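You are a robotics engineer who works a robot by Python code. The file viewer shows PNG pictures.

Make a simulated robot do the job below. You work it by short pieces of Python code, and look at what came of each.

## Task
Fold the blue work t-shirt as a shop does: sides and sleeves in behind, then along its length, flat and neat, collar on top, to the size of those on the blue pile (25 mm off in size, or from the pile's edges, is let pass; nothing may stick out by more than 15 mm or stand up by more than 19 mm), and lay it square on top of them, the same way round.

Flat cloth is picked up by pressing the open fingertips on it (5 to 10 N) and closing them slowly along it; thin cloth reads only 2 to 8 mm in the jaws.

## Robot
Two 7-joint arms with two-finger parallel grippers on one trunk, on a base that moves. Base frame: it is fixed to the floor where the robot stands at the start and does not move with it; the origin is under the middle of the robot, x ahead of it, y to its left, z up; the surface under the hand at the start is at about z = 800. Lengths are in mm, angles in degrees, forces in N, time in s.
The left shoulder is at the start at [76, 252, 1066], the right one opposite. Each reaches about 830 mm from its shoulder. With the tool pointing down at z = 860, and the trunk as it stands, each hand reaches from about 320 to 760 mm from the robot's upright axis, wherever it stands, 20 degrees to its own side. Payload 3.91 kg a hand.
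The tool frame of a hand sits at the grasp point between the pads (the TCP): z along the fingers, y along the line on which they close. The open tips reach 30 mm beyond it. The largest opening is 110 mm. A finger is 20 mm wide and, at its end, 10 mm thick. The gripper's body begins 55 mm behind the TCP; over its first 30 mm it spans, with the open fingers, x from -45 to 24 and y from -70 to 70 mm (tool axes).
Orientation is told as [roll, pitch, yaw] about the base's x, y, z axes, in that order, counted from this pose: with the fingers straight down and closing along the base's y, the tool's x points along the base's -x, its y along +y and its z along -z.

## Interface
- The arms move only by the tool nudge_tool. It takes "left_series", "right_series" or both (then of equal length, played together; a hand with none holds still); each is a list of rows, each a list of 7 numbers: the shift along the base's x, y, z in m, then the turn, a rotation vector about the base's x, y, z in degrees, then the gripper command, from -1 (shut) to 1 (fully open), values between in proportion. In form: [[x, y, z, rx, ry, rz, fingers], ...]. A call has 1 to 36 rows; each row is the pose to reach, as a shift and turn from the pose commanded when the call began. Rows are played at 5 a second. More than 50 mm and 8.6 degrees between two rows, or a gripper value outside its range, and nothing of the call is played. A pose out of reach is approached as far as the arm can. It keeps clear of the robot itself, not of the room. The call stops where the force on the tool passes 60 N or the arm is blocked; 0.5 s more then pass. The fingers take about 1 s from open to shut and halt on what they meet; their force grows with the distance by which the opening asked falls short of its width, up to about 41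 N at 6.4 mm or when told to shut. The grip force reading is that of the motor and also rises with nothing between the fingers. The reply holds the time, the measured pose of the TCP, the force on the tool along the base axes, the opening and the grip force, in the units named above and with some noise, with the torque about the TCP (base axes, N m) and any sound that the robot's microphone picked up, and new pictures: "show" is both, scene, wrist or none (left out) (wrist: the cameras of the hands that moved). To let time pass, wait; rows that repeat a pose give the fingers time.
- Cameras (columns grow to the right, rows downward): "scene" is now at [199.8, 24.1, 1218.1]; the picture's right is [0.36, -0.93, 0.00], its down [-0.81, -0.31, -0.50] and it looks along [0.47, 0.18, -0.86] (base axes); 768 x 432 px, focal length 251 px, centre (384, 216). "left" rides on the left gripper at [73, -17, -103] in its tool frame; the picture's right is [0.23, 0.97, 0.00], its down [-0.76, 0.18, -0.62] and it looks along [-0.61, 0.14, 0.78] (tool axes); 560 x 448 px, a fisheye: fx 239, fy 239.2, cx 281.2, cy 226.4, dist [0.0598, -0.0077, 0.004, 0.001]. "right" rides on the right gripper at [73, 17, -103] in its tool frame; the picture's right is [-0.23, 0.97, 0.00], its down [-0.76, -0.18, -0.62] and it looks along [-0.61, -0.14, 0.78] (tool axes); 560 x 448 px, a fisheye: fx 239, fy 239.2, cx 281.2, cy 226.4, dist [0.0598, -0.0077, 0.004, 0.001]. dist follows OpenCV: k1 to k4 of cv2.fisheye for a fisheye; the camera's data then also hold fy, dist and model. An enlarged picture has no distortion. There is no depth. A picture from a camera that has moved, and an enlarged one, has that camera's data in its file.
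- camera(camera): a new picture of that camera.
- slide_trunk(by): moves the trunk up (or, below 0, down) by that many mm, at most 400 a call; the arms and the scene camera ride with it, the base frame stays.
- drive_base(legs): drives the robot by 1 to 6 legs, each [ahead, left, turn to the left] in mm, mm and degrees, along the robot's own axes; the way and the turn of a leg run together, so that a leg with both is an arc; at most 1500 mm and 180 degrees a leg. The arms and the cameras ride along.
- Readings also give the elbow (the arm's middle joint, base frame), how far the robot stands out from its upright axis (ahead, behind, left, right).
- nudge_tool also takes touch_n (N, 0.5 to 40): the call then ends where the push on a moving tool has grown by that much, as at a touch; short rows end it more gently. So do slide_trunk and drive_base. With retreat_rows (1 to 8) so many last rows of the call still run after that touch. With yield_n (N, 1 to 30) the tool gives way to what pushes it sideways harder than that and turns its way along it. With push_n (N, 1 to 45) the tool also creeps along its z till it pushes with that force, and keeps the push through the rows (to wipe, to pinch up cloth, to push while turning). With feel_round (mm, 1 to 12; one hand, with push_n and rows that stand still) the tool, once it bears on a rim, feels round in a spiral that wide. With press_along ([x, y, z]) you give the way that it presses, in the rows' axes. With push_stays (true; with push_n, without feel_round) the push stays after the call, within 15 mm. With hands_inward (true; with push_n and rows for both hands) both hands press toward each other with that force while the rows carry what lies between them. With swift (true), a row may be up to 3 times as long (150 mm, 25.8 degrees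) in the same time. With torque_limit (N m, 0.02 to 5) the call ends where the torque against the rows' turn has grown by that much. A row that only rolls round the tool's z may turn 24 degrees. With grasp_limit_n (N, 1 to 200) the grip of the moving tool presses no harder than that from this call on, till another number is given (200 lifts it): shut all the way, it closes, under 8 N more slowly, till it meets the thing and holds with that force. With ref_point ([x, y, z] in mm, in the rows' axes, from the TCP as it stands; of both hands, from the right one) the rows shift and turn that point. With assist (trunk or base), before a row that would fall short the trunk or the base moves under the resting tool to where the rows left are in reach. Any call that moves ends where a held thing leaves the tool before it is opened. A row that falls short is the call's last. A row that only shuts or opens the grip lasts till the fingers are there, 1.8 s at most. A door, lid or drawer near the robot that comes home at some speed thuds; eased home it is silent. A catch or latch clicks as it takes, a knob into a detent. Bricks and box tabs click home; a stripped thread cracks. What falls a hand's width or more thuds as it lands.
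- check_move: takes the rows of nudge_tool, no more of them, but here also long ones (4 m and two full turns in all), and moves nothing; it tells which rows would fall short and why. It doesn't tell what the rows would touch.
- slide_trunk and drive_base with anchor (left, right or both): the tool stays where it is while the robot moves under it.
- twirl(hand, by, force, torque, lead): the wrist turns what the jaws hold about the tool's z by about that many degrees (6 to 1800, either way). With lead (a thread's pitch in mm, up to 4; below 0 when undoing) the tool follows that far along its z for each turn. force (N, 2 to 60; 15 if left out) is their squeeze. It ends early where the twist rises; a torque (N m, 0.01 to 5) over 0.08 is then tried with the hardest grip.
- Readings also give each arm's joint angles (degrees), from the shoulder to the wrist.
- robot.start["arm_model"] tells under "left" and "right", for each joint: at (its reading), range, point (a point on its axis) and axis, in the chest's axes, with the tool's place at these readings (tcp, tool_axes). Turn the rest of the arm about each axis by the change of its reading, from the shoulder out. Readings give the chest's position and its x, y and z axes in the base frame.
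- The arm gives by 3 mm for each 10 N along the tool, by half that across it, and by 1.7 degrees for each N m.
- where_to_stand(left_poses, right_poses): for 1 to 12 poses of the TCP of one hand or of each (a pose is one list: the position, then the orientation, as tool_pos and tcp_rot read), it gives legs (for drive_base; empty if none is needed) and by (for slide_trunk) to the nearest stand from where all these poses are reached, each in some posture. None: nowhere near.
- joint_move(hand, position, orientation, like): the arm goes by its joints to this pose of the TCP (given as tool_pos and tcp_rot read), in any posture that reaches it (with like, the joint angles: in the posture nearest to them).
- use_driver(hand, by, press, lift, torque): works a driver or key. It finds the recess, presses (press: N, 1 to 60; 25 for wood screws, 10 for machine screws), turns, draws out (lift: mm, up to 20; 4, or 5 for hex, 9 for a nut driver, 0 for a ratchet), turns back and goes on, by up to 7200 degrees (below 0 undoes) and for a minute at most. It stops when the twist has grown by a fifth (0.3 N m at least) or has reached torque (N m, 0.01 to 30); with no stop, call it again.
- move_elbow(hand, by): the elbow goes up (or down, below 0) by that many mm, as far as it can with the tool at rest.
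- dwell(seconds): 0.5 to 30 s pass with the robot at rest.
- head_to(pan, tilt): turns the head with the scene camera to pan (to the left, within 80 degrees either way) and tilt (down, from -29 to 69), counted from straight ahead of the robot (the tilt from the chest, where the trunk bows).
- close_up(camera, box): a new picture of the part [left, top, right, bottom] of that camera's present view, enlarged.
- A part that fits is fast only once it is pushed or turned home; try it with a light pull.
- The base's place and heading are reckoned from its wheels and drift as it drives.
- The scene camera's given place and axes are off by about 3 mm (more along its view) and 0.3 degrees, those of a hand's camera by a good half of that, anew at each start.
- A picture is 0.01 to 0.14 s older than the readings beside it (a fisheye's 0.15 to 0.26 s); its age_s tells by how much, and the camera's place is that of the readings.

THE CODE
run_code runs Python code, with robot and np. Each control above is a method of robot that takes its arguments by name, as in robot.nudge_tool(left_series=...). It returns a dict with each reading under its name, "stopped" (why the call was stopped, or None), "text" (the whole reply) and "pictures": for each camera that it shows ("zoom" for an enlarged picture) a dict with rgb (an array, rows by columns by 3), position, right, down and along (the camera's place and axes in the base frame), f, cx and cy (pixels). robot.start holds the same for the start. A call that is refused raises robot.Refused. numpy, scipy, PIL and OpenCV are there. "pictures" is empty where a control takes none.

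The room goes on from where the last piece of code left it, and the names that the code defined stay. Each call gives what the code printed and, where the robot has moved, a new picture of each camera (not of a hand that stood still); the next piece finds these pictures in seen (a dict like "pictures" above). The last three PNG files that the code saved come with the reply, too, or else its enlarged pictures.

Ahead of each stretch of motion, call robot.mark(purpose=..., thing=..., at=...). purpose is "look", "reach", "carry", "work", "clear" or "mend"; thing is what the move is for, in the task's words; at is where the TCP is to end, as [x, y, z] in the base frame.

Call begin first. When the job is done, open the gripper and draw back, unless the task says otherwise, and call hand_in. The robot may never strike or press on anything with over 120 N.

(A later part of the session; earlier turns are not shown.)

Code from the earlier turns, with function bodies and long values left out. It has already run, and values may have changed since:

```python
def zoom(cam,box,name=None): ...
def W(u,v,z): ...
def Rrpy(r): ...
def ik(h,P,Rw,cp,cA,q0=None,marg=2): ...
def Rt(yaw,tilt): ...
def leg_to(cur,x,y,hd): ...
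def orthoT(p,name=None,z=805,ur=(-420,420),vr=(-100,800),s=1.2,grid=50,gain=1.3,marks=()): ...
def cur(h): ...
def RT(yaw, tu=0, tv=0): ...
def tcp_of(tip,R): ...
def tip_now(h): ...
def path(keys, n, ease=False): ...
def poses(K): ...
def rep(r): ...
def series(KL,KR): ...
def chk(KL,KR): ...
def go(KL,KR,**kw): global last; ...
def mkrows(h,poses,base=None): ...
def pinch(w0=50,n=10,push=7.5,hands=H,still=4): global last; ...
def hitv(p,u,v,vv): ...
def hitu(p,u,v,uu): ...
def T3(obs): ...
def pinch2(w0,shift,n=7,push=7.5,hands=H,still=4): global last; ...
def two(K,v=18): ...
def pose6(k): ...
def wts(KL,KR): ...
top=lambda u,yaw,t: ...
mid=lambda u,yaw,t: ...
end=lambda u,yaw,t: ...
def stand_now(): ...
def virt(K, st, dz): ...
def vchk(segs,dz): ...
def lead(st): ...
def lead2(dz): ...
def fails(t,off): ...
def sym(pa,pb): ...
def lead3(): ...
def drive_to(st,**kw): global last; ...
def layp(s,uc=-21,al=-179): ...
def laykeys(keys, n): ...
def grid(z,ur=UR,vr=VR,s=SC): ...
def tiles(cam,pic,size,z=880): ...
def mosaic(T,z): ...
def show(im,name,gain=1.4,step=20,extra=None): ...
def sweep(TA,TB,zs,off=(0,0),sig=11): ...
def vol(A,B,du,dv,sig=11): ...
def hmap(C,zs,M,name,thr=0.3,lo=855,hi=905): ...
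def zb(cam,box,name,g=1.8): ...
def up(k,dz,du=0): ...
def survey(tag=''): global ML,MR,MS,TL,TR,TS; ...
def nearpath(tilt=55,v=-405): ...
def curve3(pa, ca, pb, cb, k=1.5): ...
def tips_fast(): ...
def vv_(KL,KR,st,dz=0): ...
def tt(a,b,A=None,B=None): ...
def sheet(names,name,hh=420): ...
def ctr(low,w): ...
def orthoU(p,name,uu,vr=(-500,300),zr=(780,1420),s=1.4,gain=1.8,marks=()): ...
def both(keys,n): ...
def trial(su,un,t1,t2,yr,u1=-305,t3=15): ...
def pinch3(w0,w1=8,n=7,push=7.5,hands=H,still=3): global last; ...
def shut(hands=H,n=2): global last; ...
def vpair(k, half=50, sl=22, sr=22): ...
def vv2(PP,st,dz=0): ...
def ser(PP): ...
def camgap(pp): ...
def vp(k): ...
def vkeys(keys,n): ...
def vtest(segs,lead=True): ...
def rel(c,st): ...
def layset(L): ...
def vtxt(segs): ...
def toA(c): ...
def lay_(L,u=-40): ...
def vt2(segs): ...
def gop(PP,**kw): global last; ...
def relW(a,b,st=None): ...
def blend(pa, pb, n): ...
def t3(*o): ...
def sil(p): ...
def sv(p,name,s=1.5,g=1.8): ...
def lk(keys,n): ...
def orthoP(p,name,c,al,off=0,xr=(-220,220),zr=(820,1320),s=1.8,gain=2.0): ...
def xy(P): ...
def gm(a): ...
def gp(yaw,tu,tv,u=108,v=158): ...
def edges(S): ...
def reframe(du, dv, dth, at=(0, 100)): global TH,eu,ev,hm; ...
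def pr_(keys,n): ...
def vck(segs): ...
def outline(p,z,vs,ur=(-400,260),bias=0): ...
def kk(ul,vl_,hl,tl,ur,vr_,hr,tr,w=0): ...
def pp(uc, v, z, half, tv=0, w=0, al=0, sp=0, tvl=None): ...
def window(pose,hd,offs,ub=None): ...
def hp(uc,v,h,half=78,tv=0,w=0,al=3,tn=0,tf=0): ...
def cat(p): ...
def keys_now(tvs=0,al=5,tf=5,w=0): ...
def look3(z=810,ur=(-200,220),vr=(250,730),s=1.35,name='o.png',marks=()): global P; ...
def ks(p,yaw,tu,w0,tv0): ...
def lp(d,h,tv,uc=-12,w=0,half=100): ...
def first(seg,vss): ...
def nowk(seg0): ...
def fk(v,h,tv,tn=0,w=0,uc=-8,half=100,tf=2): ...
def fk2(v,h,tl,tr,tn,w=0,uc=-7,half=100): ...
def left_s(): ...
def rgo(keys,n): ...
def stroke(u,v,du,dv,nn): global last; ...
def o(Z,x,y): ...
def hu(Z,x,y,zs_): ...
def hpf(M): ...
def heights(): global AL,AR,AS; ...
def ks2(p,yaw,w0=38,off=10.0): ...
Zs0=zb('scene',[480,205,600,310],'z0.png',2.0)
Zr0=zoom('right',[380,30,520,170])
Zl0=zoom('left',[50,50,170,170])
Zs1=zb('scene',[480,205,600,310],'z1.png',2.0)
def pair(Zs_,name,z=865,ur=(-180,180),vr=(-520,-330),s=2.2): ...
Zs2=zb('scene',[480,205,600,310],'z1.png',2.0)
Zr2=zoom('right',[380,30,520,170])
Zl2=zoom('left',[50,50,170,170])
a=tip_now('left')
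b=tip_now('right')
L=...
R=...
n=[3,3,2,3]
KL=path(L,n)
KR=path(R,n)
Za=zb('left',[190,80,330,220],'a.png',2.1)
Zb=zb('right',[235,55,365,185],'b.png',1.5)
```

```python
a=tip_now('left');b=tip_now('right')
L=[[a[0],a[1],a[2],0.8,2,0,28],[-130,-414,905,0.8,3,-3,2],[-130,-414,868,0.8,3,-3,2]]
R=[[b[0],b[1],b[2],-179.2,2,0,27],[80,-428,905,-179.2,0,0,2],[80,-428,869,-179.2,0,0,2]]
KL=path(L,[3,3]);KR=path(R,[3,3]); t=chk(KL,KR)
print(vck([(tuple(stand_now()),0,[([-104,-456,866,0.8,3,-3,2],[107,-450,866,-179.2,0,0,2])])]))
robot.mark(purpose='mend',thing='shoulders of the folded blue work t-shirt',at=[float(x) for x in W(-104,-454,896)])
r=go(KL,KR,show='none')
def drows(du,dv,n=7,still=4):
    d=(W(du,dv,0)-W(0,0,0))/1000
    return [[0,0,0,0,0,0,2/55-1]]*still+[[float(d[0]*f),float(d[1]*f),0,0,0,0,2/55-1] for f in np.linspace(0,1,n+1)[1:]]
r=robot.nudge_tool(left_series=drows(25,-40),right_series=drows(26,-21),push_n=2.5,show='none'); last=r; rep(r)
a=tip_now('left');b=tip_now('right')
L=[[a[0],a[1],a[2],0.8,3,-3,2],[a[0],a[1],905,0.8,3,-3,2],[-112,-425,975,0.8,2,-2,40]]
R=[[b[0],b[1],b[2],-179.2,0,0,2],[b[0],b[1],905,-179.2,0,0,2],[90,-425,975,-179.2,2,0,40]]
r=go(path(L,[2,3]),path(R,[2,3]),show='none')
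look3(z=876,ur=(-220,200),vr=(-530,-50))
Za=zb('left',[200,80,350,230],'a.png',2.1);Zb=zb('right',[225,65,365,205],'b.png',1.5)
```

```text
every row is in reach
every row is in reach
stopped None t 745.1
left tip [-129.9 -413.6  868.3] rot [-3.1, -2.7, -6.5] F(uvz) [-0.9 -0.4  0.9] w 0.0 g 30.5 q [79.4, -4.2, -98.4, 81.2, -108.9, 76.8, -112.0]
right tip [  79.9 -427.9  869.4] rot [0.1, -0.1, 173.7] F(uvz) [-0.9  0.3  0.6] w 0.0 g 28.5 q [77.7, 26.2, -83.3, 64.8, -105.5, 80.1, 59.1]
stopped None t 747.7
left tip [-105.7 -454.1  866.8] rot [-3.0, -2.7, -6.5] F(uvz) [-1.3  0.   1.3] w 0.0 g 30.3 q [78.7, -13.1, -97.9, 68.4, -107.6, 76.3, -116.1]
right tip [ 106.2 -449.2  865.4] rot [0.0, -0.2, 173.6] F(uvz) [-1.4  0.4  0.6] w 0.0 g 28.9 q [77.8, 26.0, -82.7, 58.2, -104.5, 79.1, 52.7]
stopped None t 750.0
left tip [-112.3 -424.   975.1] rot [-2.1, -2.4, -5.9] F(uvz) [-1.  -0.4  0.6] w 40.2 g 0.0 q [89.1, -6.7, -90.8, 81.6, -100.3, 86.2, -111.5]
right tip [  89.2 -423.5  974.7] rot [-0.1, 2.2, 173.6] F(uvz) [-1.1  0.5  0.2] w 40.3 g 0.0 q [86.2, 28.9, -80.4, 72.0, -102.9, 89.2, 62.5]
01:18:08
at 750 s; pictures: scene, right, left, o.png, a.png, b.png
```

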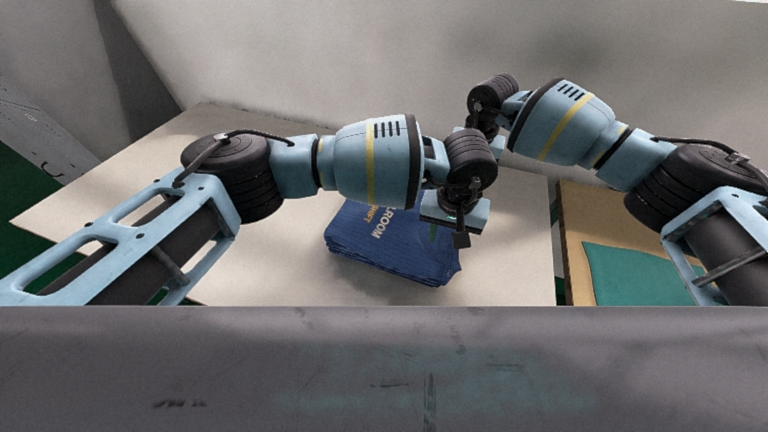

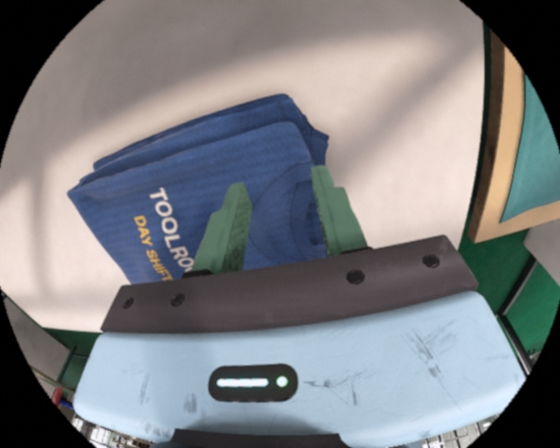

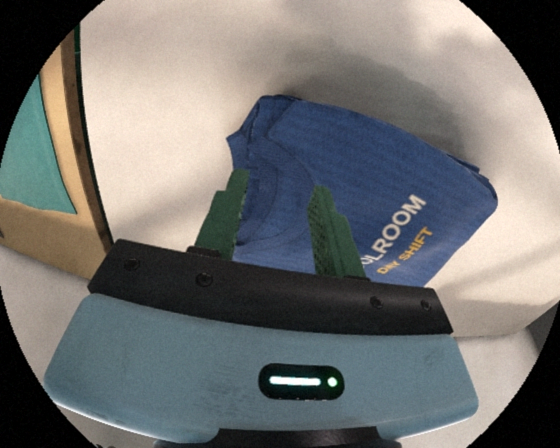

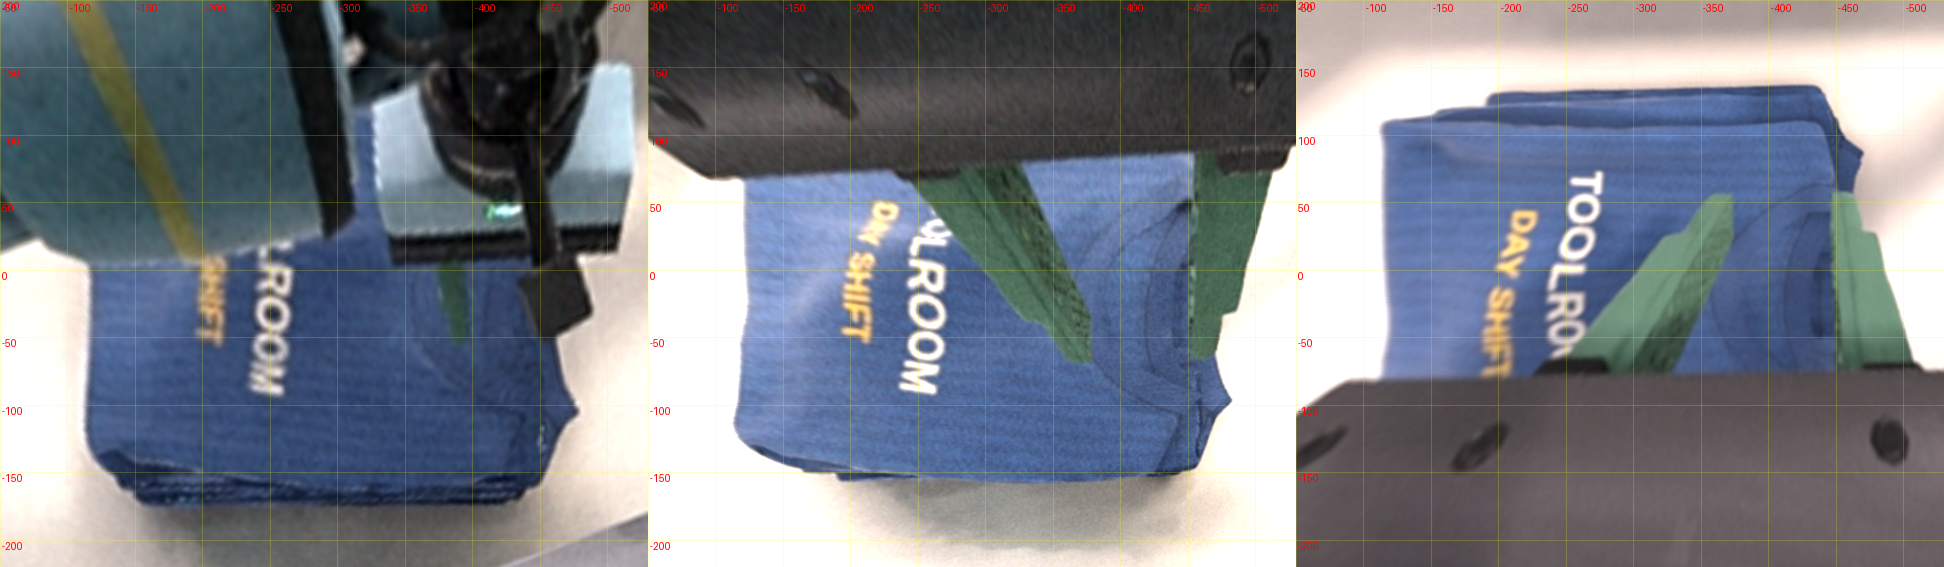

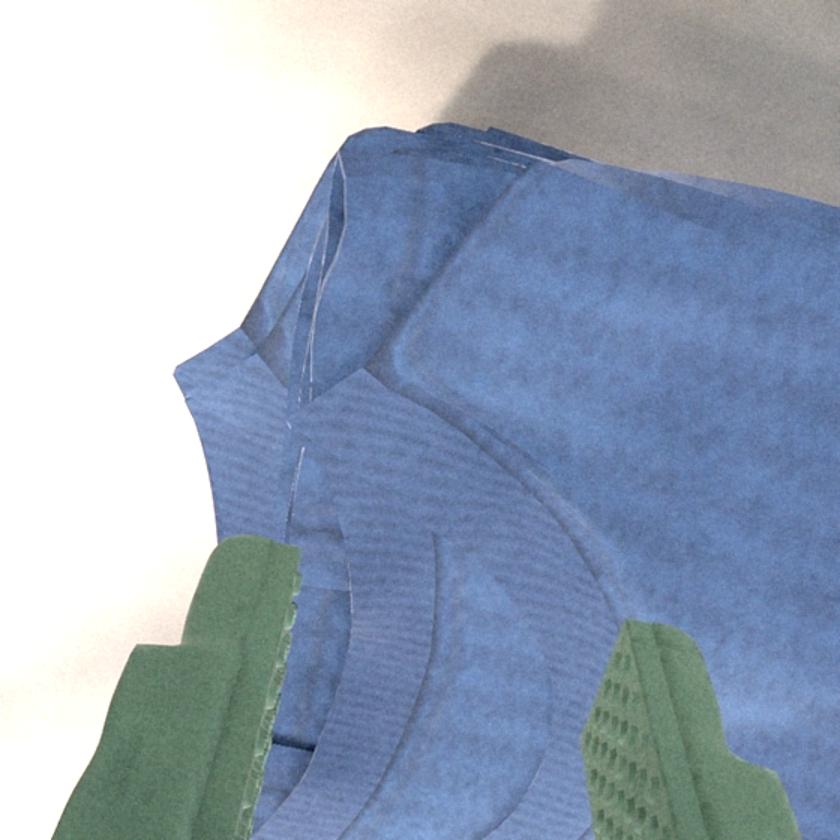

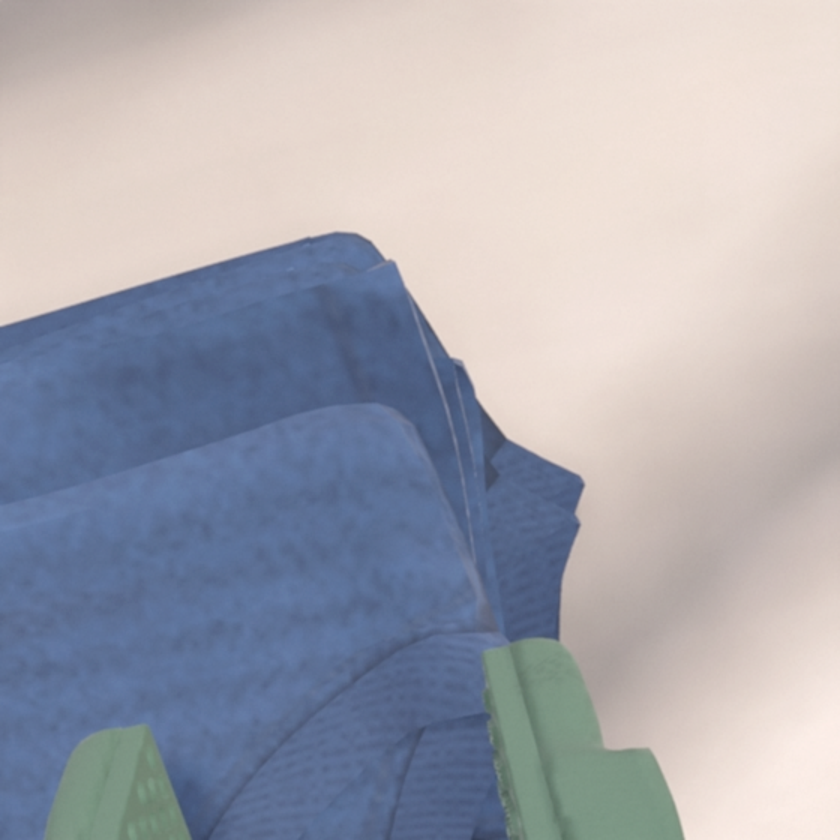

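```python
a=tip_now('left');b=tip_now('right')
L=[[a[0],a[1],a[2],0.8,2,-2,40],[-124,-416,905,0.8,3,-3,0],[-124,-416,866,0.8,3,-3,0]]
R=[[b[0],b[1],b[2],-179.2,2,0,40],[84,-425,905,-179.2,0,0,0],[84,-425,865.5,-179.2,0,0,0]]
KL=path(L,[3,3]);KR=path(R,[3,3])
r=go(KL,KR,show='none')
def drows(du,dv,n=6,still=7):
    d=(W(du,dv,0)-W(0,0,0))/1000
    return [[0,0,0,0,0,0,-1]]*still+[[float(d[0]*f),float(d[1]*f),0,0,0,0,-1] for f in np.linspace(0,1,n+1)[1:]]
r=robot.nudge_tool(left_series=drows(17,-31),right_series=drows(16,-16),push_n=4,show='none'); last=r; rep(r)
look3(z=872,ur=(-220,200),vr=(-530,-50))
Za=zb('left',[200,90,370,260],'a.png',2.1);Zb=zb('right',[190,90,360,260],'b.png',1.5)
```

```text
stopped None t 751.8
left tip [-123.5 -415.5  866.5] rot [-3.0, -2.6, -6.5] F(uvz) [-0.7 -0.1  2. ] w 0.0 g 29.9 q [79.7, -5.2, -98.9, 78.9, -108.1, 76.0, -113.1]
right tip [  84.6 -424.7  866.3] rot [0.1, 0.0, 173.8] F(uvz) [-1. -0.  2.] w 0.0 g 31.2 q [77.4, 24.9, -83.0, 62.3, -105.8, 79.8, 57.7]
stopped None t 754.8
left tip [-107.3 -446.7  866.2] rot [-2.9, -2.6, -6.5] F(uvz) [-1.1  0.9  1.7] w 0.0 g 30.1 q [79.2, -12.0, -98.5, 69.5, -107.0, 75.9, -115.9]
right tip [  99.2 -439.7  864.7] rot [-0.1, -0.1, 173.9] F(uvz) [-2.9  2.2  3.6] w 0.0 g 32.3 q [77.5, 25.4, -82.6, 59.1, -105.0, 79.2, 53.8]
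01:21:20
at 755 s; pictures: scene, right, left, o.png, a.png, b.png
```

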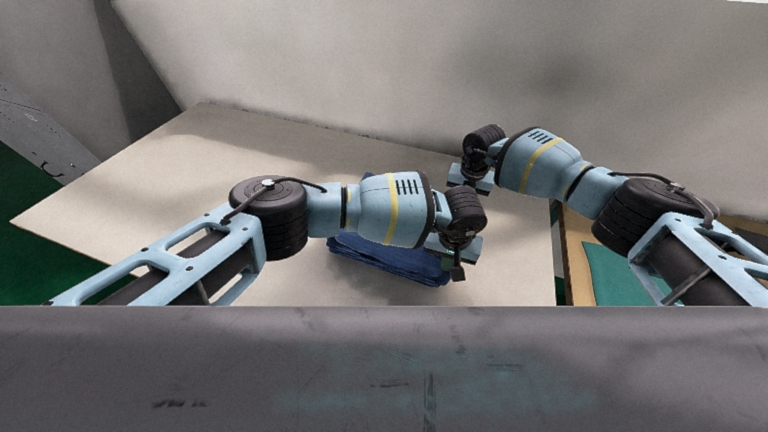

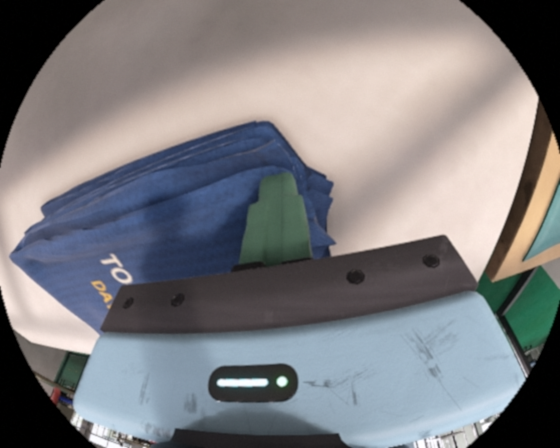

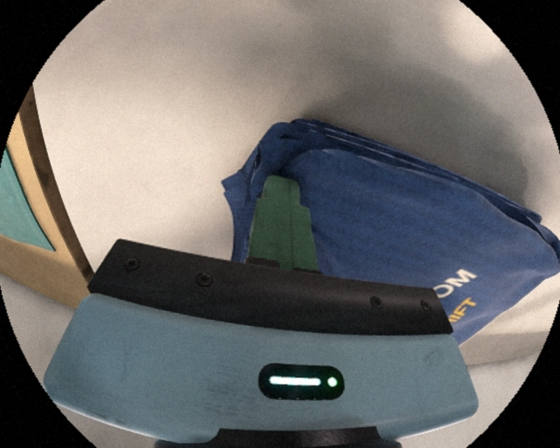

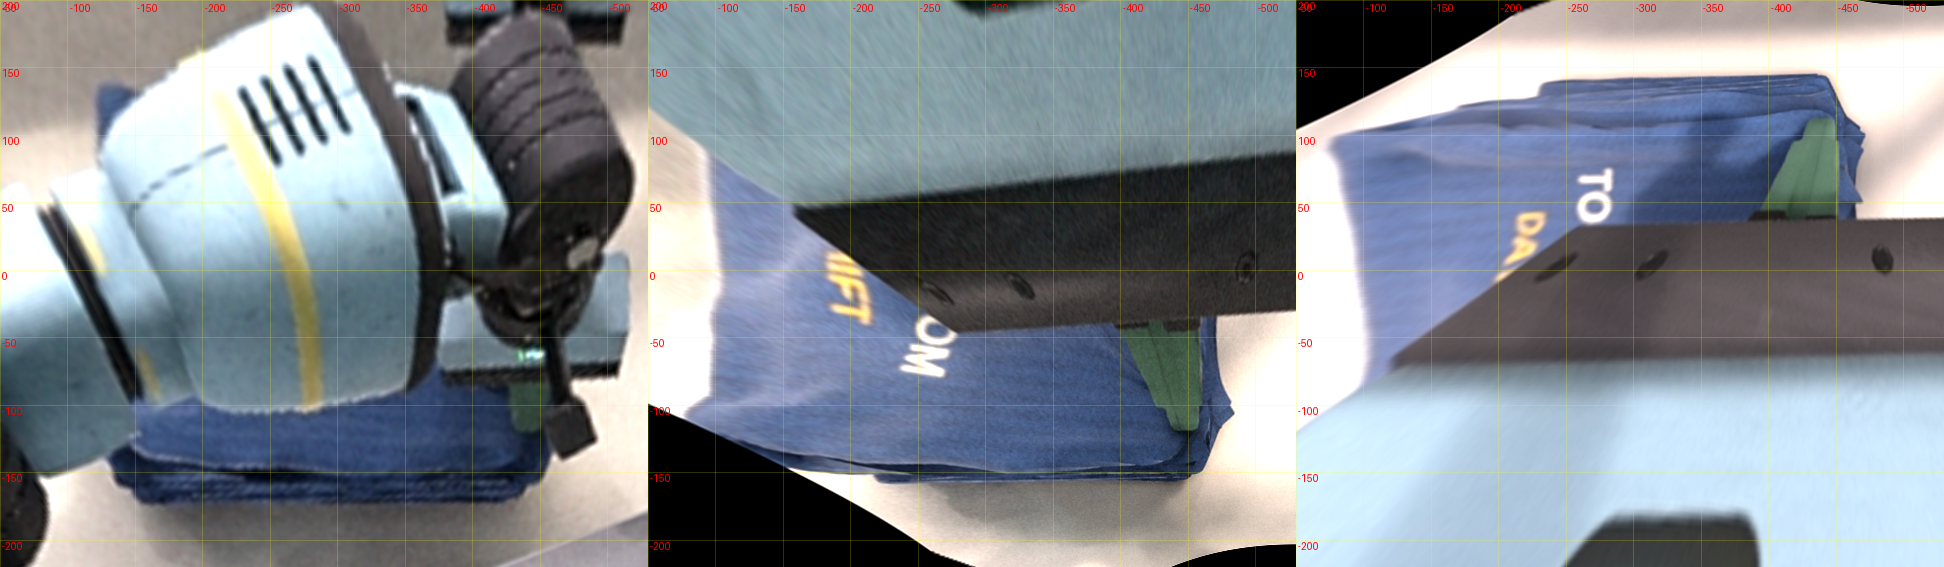

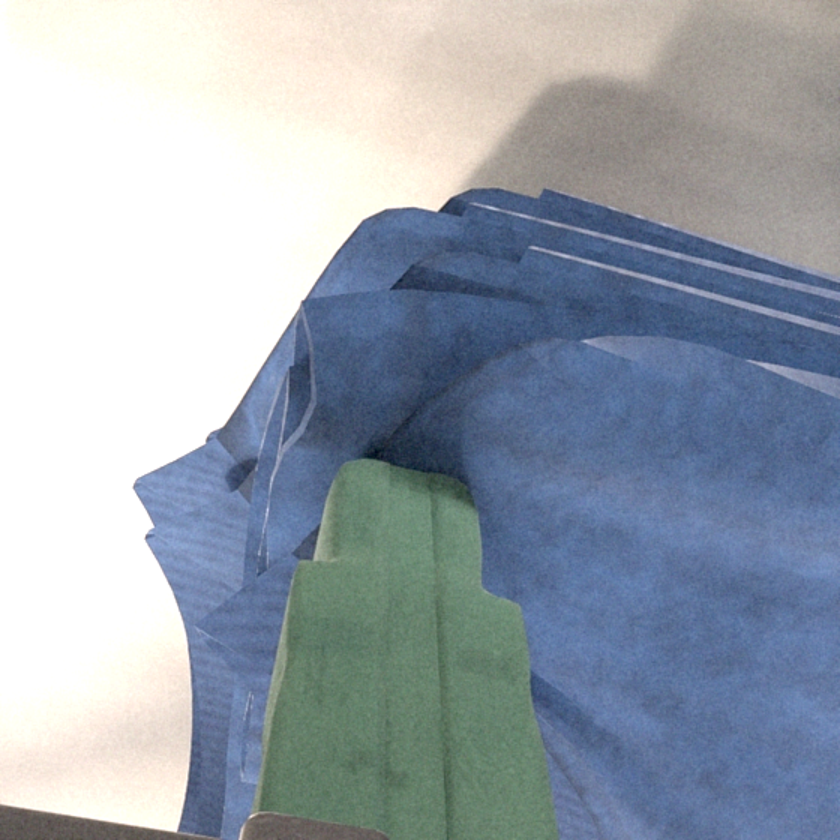

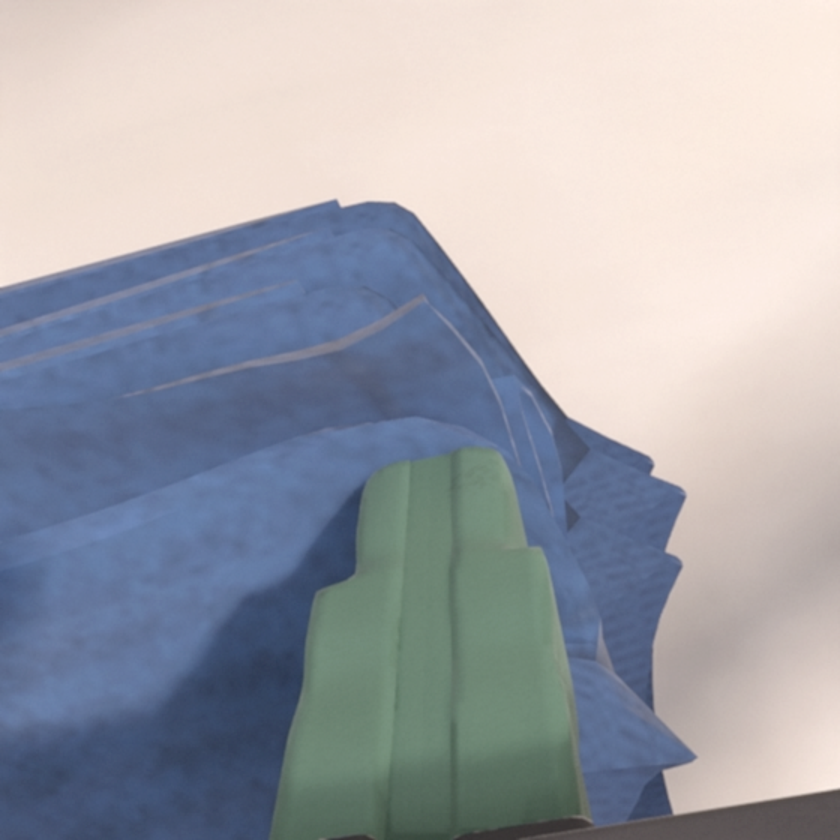

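```python
r=robot.nudge_tool(left_series=drows(4,-13,n=4,still=5),right_series=drows(7,-5,n=4,still=5),push_n=6.5,show='none'); last=r; rep(r)
a=tip_now('left');b=tip_now('right')
L=[[a[0],a[1],a[2],0.8,3,-3,0],[a[0],a[1],905,0.8,3,-3,0],[-112,-425,975,0.8,2,-2,40]]
R=[[b[0],b[1],b[2],-179.2,0,0,0],[b[0],b[1],905,-179.2,0,0,0],[90,-425,975,-179.2,2,0,40]]
r=go(path(L,[2,3]),path(R,[2,3]),show='none')
look3(z=876,ur=(-220,200),vr=(-530,-50))
Za=zb('left',[200,80,350,230],'a.png',2.1);Zb=zb('right',[225,65,365,205],'b.png',1.5)
pair([Za,Zb],'p1.png',z=870,ur=(-180,160),vr=(-500,-340),s=3)
look3(z=876,ur=(-220,200),vr=(-530,-50))
```

```text
stopped None t 757.1
left tip [-102.7 -458.3  864.6] rot [-2.7, -2.7, -6.4] F(uvz) [-1.6  3.5  6.2] w 0.0 g 30.0 q [78.8, -14.6, -98.6, 65.9, -106.9, 75.8, -116.7]
right tip [ 105.7 -443.9  863.9] rot [-0.2, -0.2, 174.0] F(uvz) [-3.5  2.9  6.1] w 0.0 g 31.4 q [77.5, 25.2, -82.4, 57.1, -104.7, 78.9, 52.0]
stopped None t 758.7
left tip [-111.1 -427.2  973.4] rot [-2.6, -2.1, -6.3] F(uvz) [-1.1 -0.4  0.5] w 40.2 g 0.1 q [89.3, -6.9, -91.2, 80.9, -99.6, 85.2, -112.1]
right tip [  91.5 -427.6  972.2] rot [0.2, 2.1, 173.6] F(uvz) [-0.9  0.3  0. ] w 40.2 g 0.1 q [86.0, 29.0, -80.2, 71.5, -103.2, 89.4, 61.9]
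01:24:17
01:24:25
at 759 s; pictures: scene, right, left, b.png, p1.png, o.png
```

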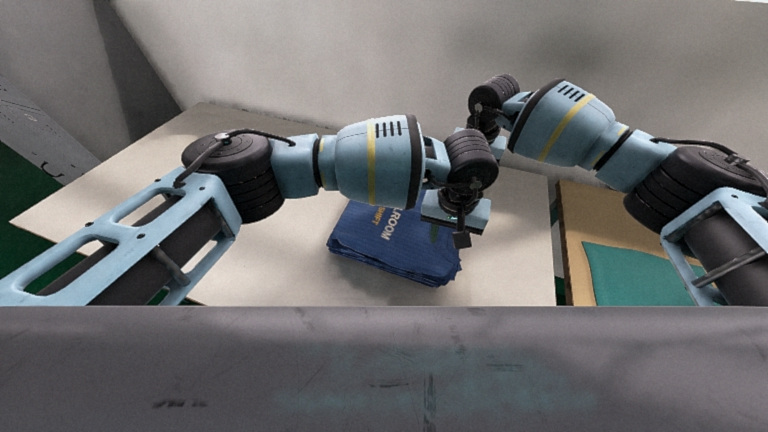

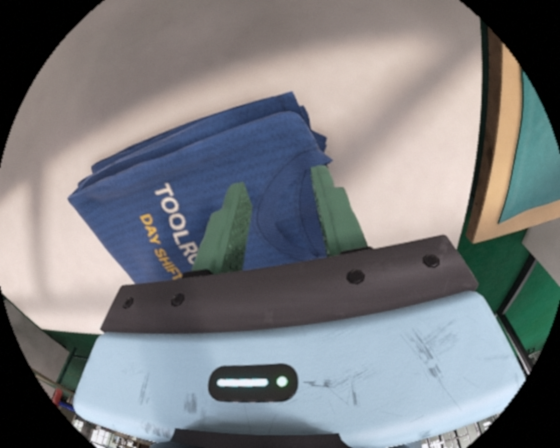

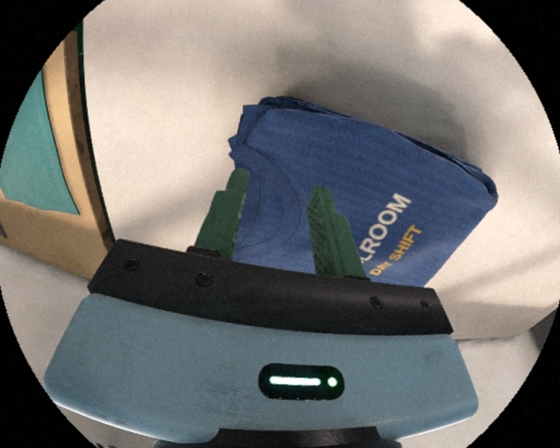

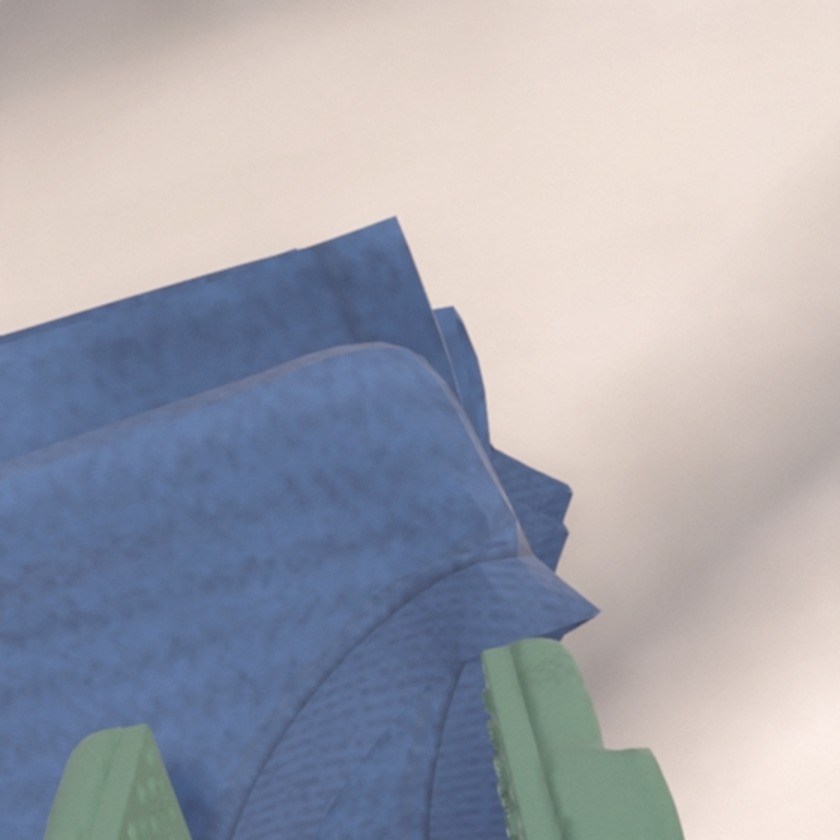

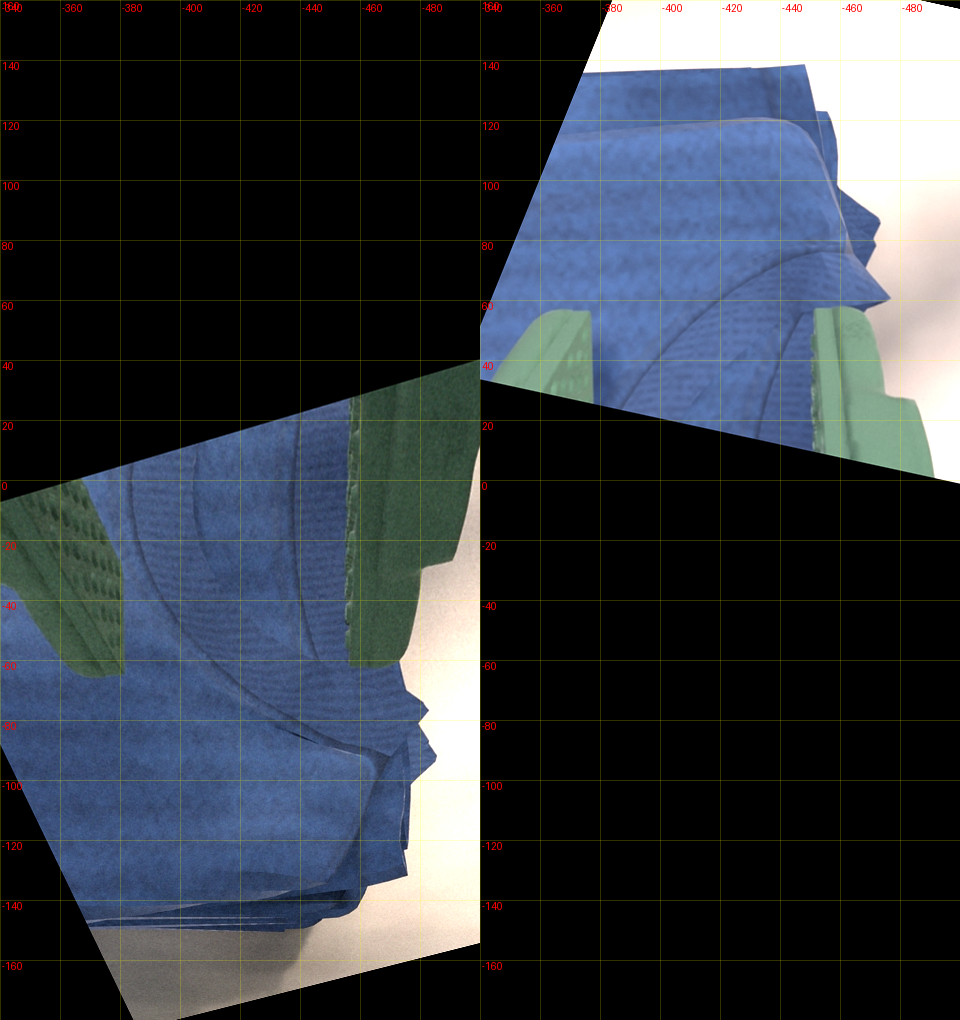

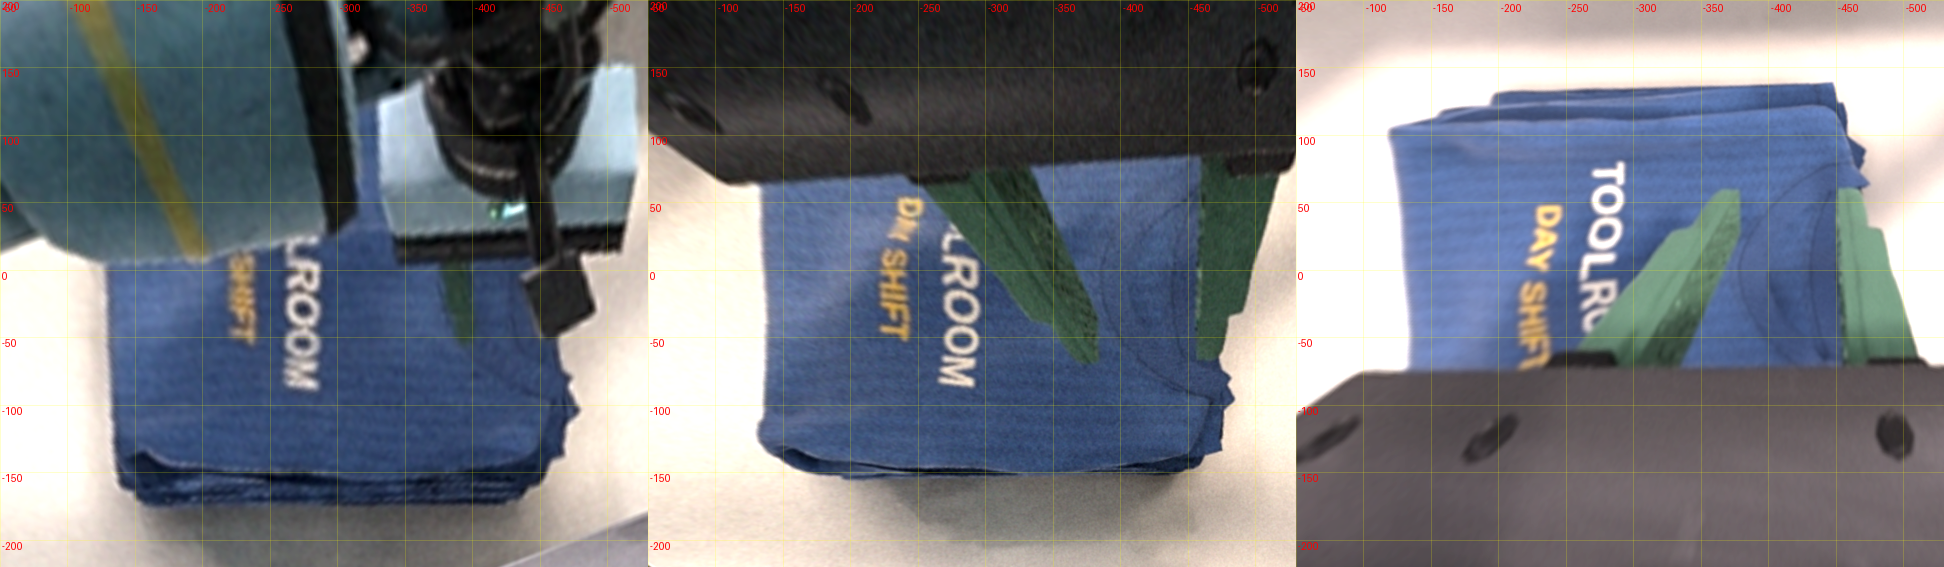

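```python
print(stand_now(), tip_now('left'), tip_now('right'))
a=tip_now('left');b=tip_now('right')
L=[[a[0],a[1],a[2],0.8,2,-2,40],[-114,-420,905,0.8,3,-3,0],[-114,-420,867,0.8,3,-3,0]]
R=[[b[0],b[1],b[2],-179.2,2,0,40],[86,-422,905,-179.2,0,0,0],[86,-422,866.5,-179.2,0,0,0]]
KL=path(L,[3,3]);KR=path(R,[3,3]); t=chk(KL,KR)
robot.mark(purpose='mend',thing='shoulders of the folded blue work t-shirt',at=[float(x) for x in W(-107,-445,896)])
r=go(KL,KR,show='none')
r=robot.nudge_tool(left_series=drows(7,-26,n=6,still=5),right_series=drows(17,-9,n=6,still=5),push_n=3.5,show='none'); last=r; rep(r)
Za=zb('left',[200,90,370,260],'a.png',2.1);Zb=zb('right',[190,90,360,260],'b.png',1.5)
pair([Za,Zb],'p1.png',z=868,ur=(-180,160),vr=(-510,-370),s=3)
```

```text
[-506.  -434.9   21.2] [-111.1 -427.2  973.4] [  91.5 -427.6  972.2]
every row is in reach
stopped None t 761.0
left tip [-114.5 -419.8  867.8] rot [-2.9, -2.8, -6.4] F(uvz) [-0.8 -0.   2.1] w 0.0 g 32.1 q [80.3, -6.8, -99.2, 76.1, -107.1, 75.5, -114.3]
right tip [  86.3 -421.9  866.4] rot [0.0, 0.2, 173.6] F(uvz) [-1.2  1.1  2.1] w 0.0 g 31.3 q [77.4, 24.3, -82.7, 61.6, -106.2, 79.8, 57.7]
stopped None t 763.6
left tip [-107.6 -445.4  866.9] rot [-2.8, -2.8, -6.4] F(uvz) [-0.8  1.1  2. ] w 0.0 g 31.9 q [79.8, -11.7, -99.1, 70.2, -106.7, 75.5, -115.3]
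right tip [ 102.2 -430.4  865.3] rot [0.0, -0.1, 173.7] F(uvz) [-3.5  1.3  3.4] w 0.0 g 31.4 q [77.7, 23.4, -82.2, 56.5, -105.3, 79.3, 53.4]
at 764 s; pictures: scene, right, left, a.png, b.png, p1.png
```

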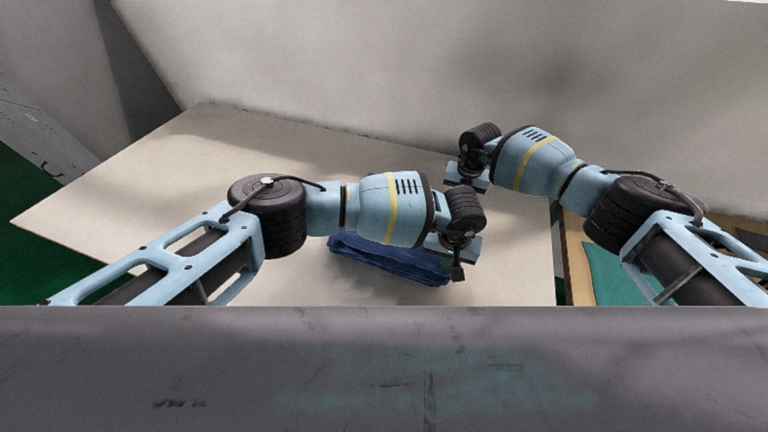

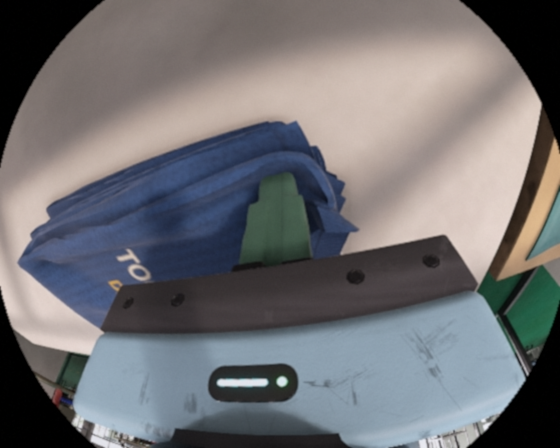

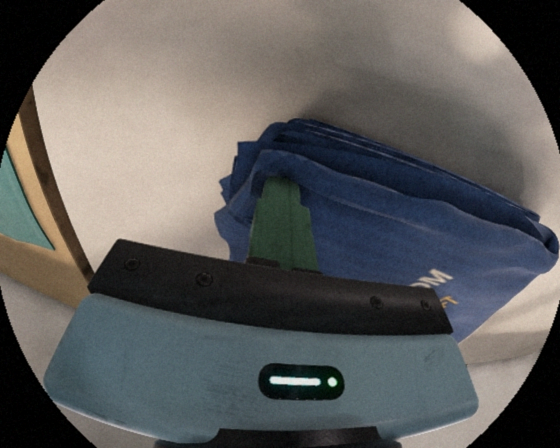

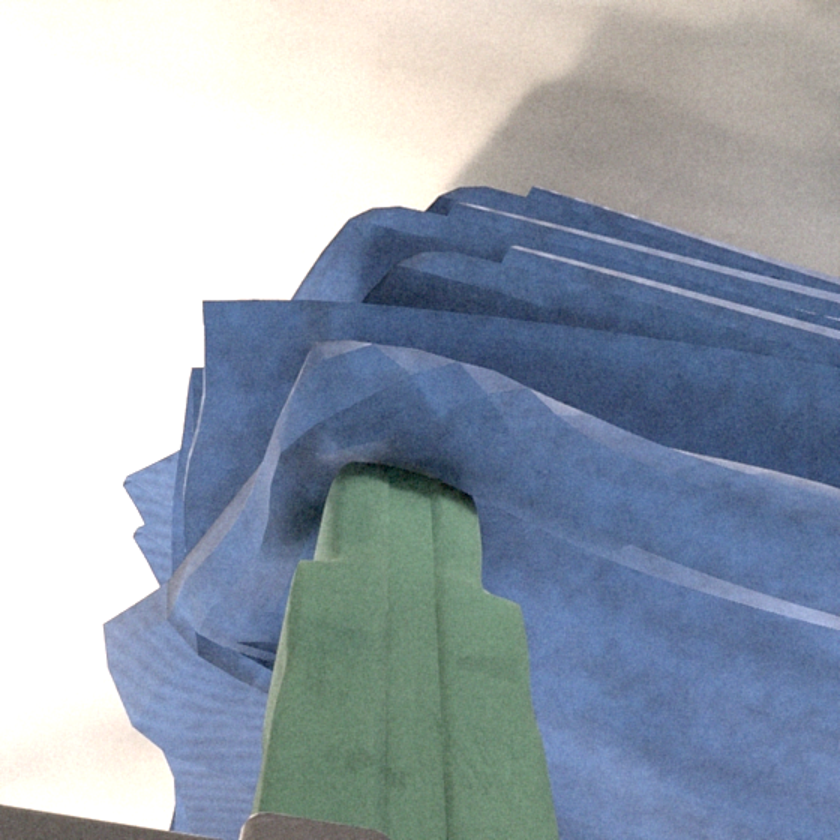

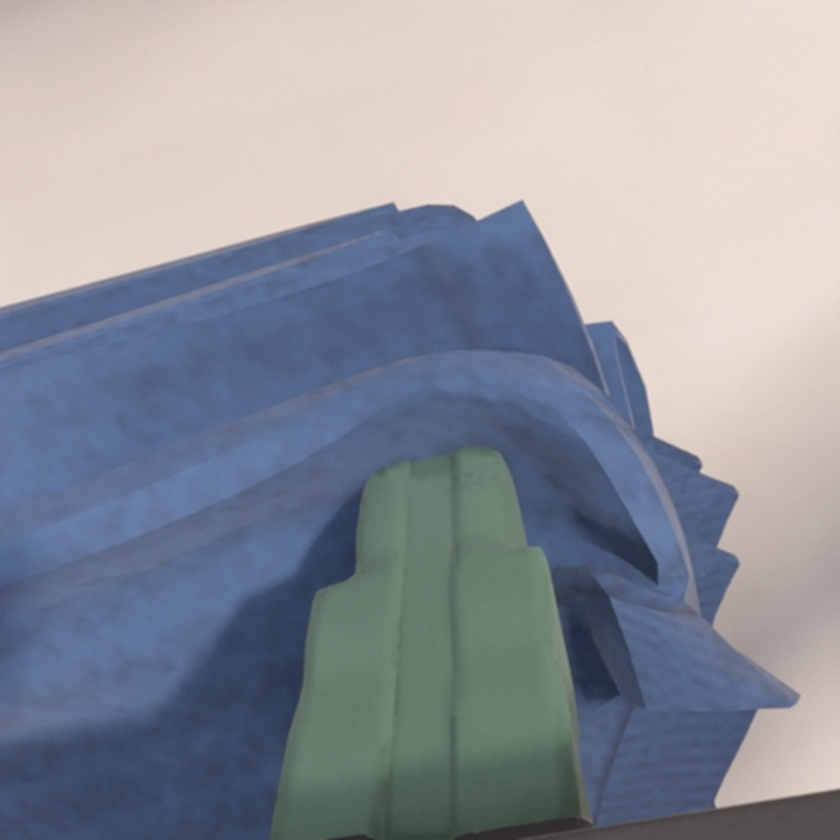

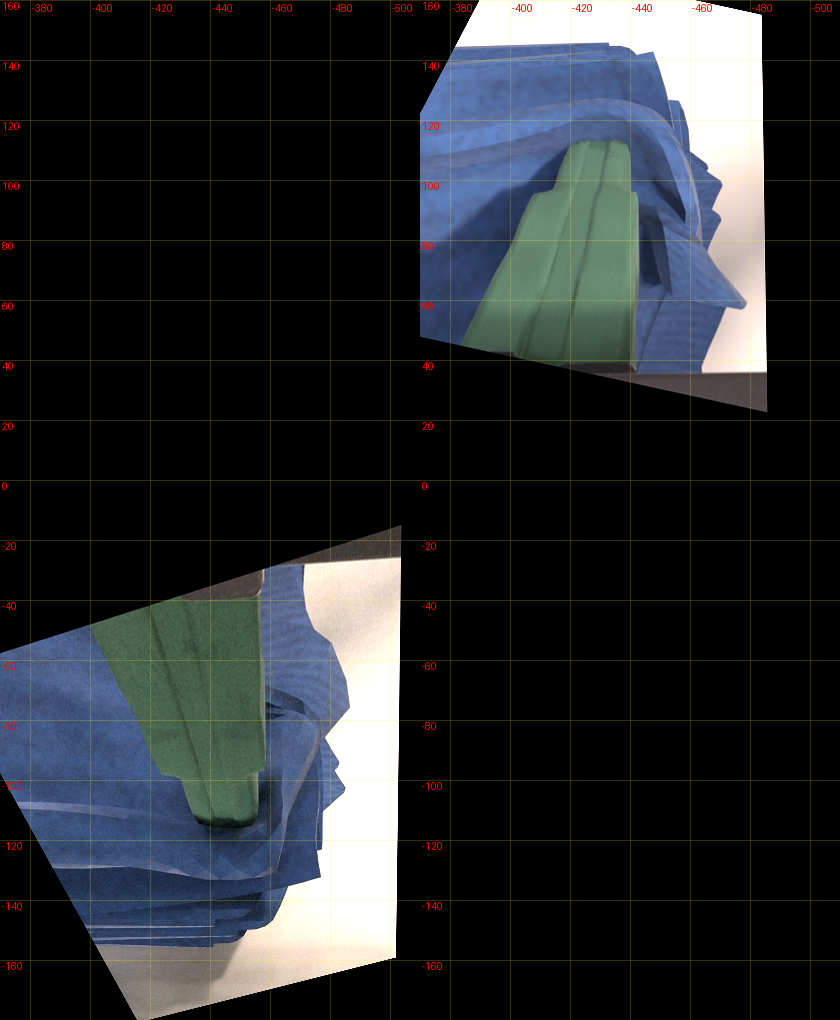

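```python
a=tip_now('left');b=tip_now('right')
L=[[a[0],a[1],a[2],0.8,3,-3,0],[a[0],a[1]-3,900,0.8,3,-3,0],[-112,-425,975,0.8,2,-2,70]]
R=[[b[0],b[1],b[2],-179.2,0,0,0],[b[0]+2,b[1]-1,900,-179.2,0,0,0],[90,-425,975,-179.2,2,0,70]]
robot.mark(purpose='clear',thing='folded blue work t-shirt',at=[float(x) for x in W(-112,-425,1005)])
r=go(path(L,[2,3]),path(R,[2,3]),show='none')
Za=zb('left',[200,80,370,250],'a.png',2.1);Zb=zb('right',[215,65,385,235],'b.png',1.5)
pair([Za,Zb],'p1.png',z=870,ur=(-180,160),vr=(-510,-340),s=3)
```

```text
stopped None t 765.2
left tip [-112.5 -425.1  974.3] rot [-2.2, -2.2, -6.0] F(uvz) [-1.  -0.4  0.8] w 70.1 g 0.1 q [90.0, -6.8, -91.8, 81.3, -99.2, 85.1, -111.5]
right tip [  90.5 -425.5  974.2] rot [0.2, 2.1, 173.6] F(uvz) [-0.9  0.5 -0.1] w 69.8 g 0.1 q [85.9, 28.8, -79.9, 71.6, -103.4, 89.7, 62.0]
at 765 s; pictures: scene, right, left, a.png, b.png, p1.png
```

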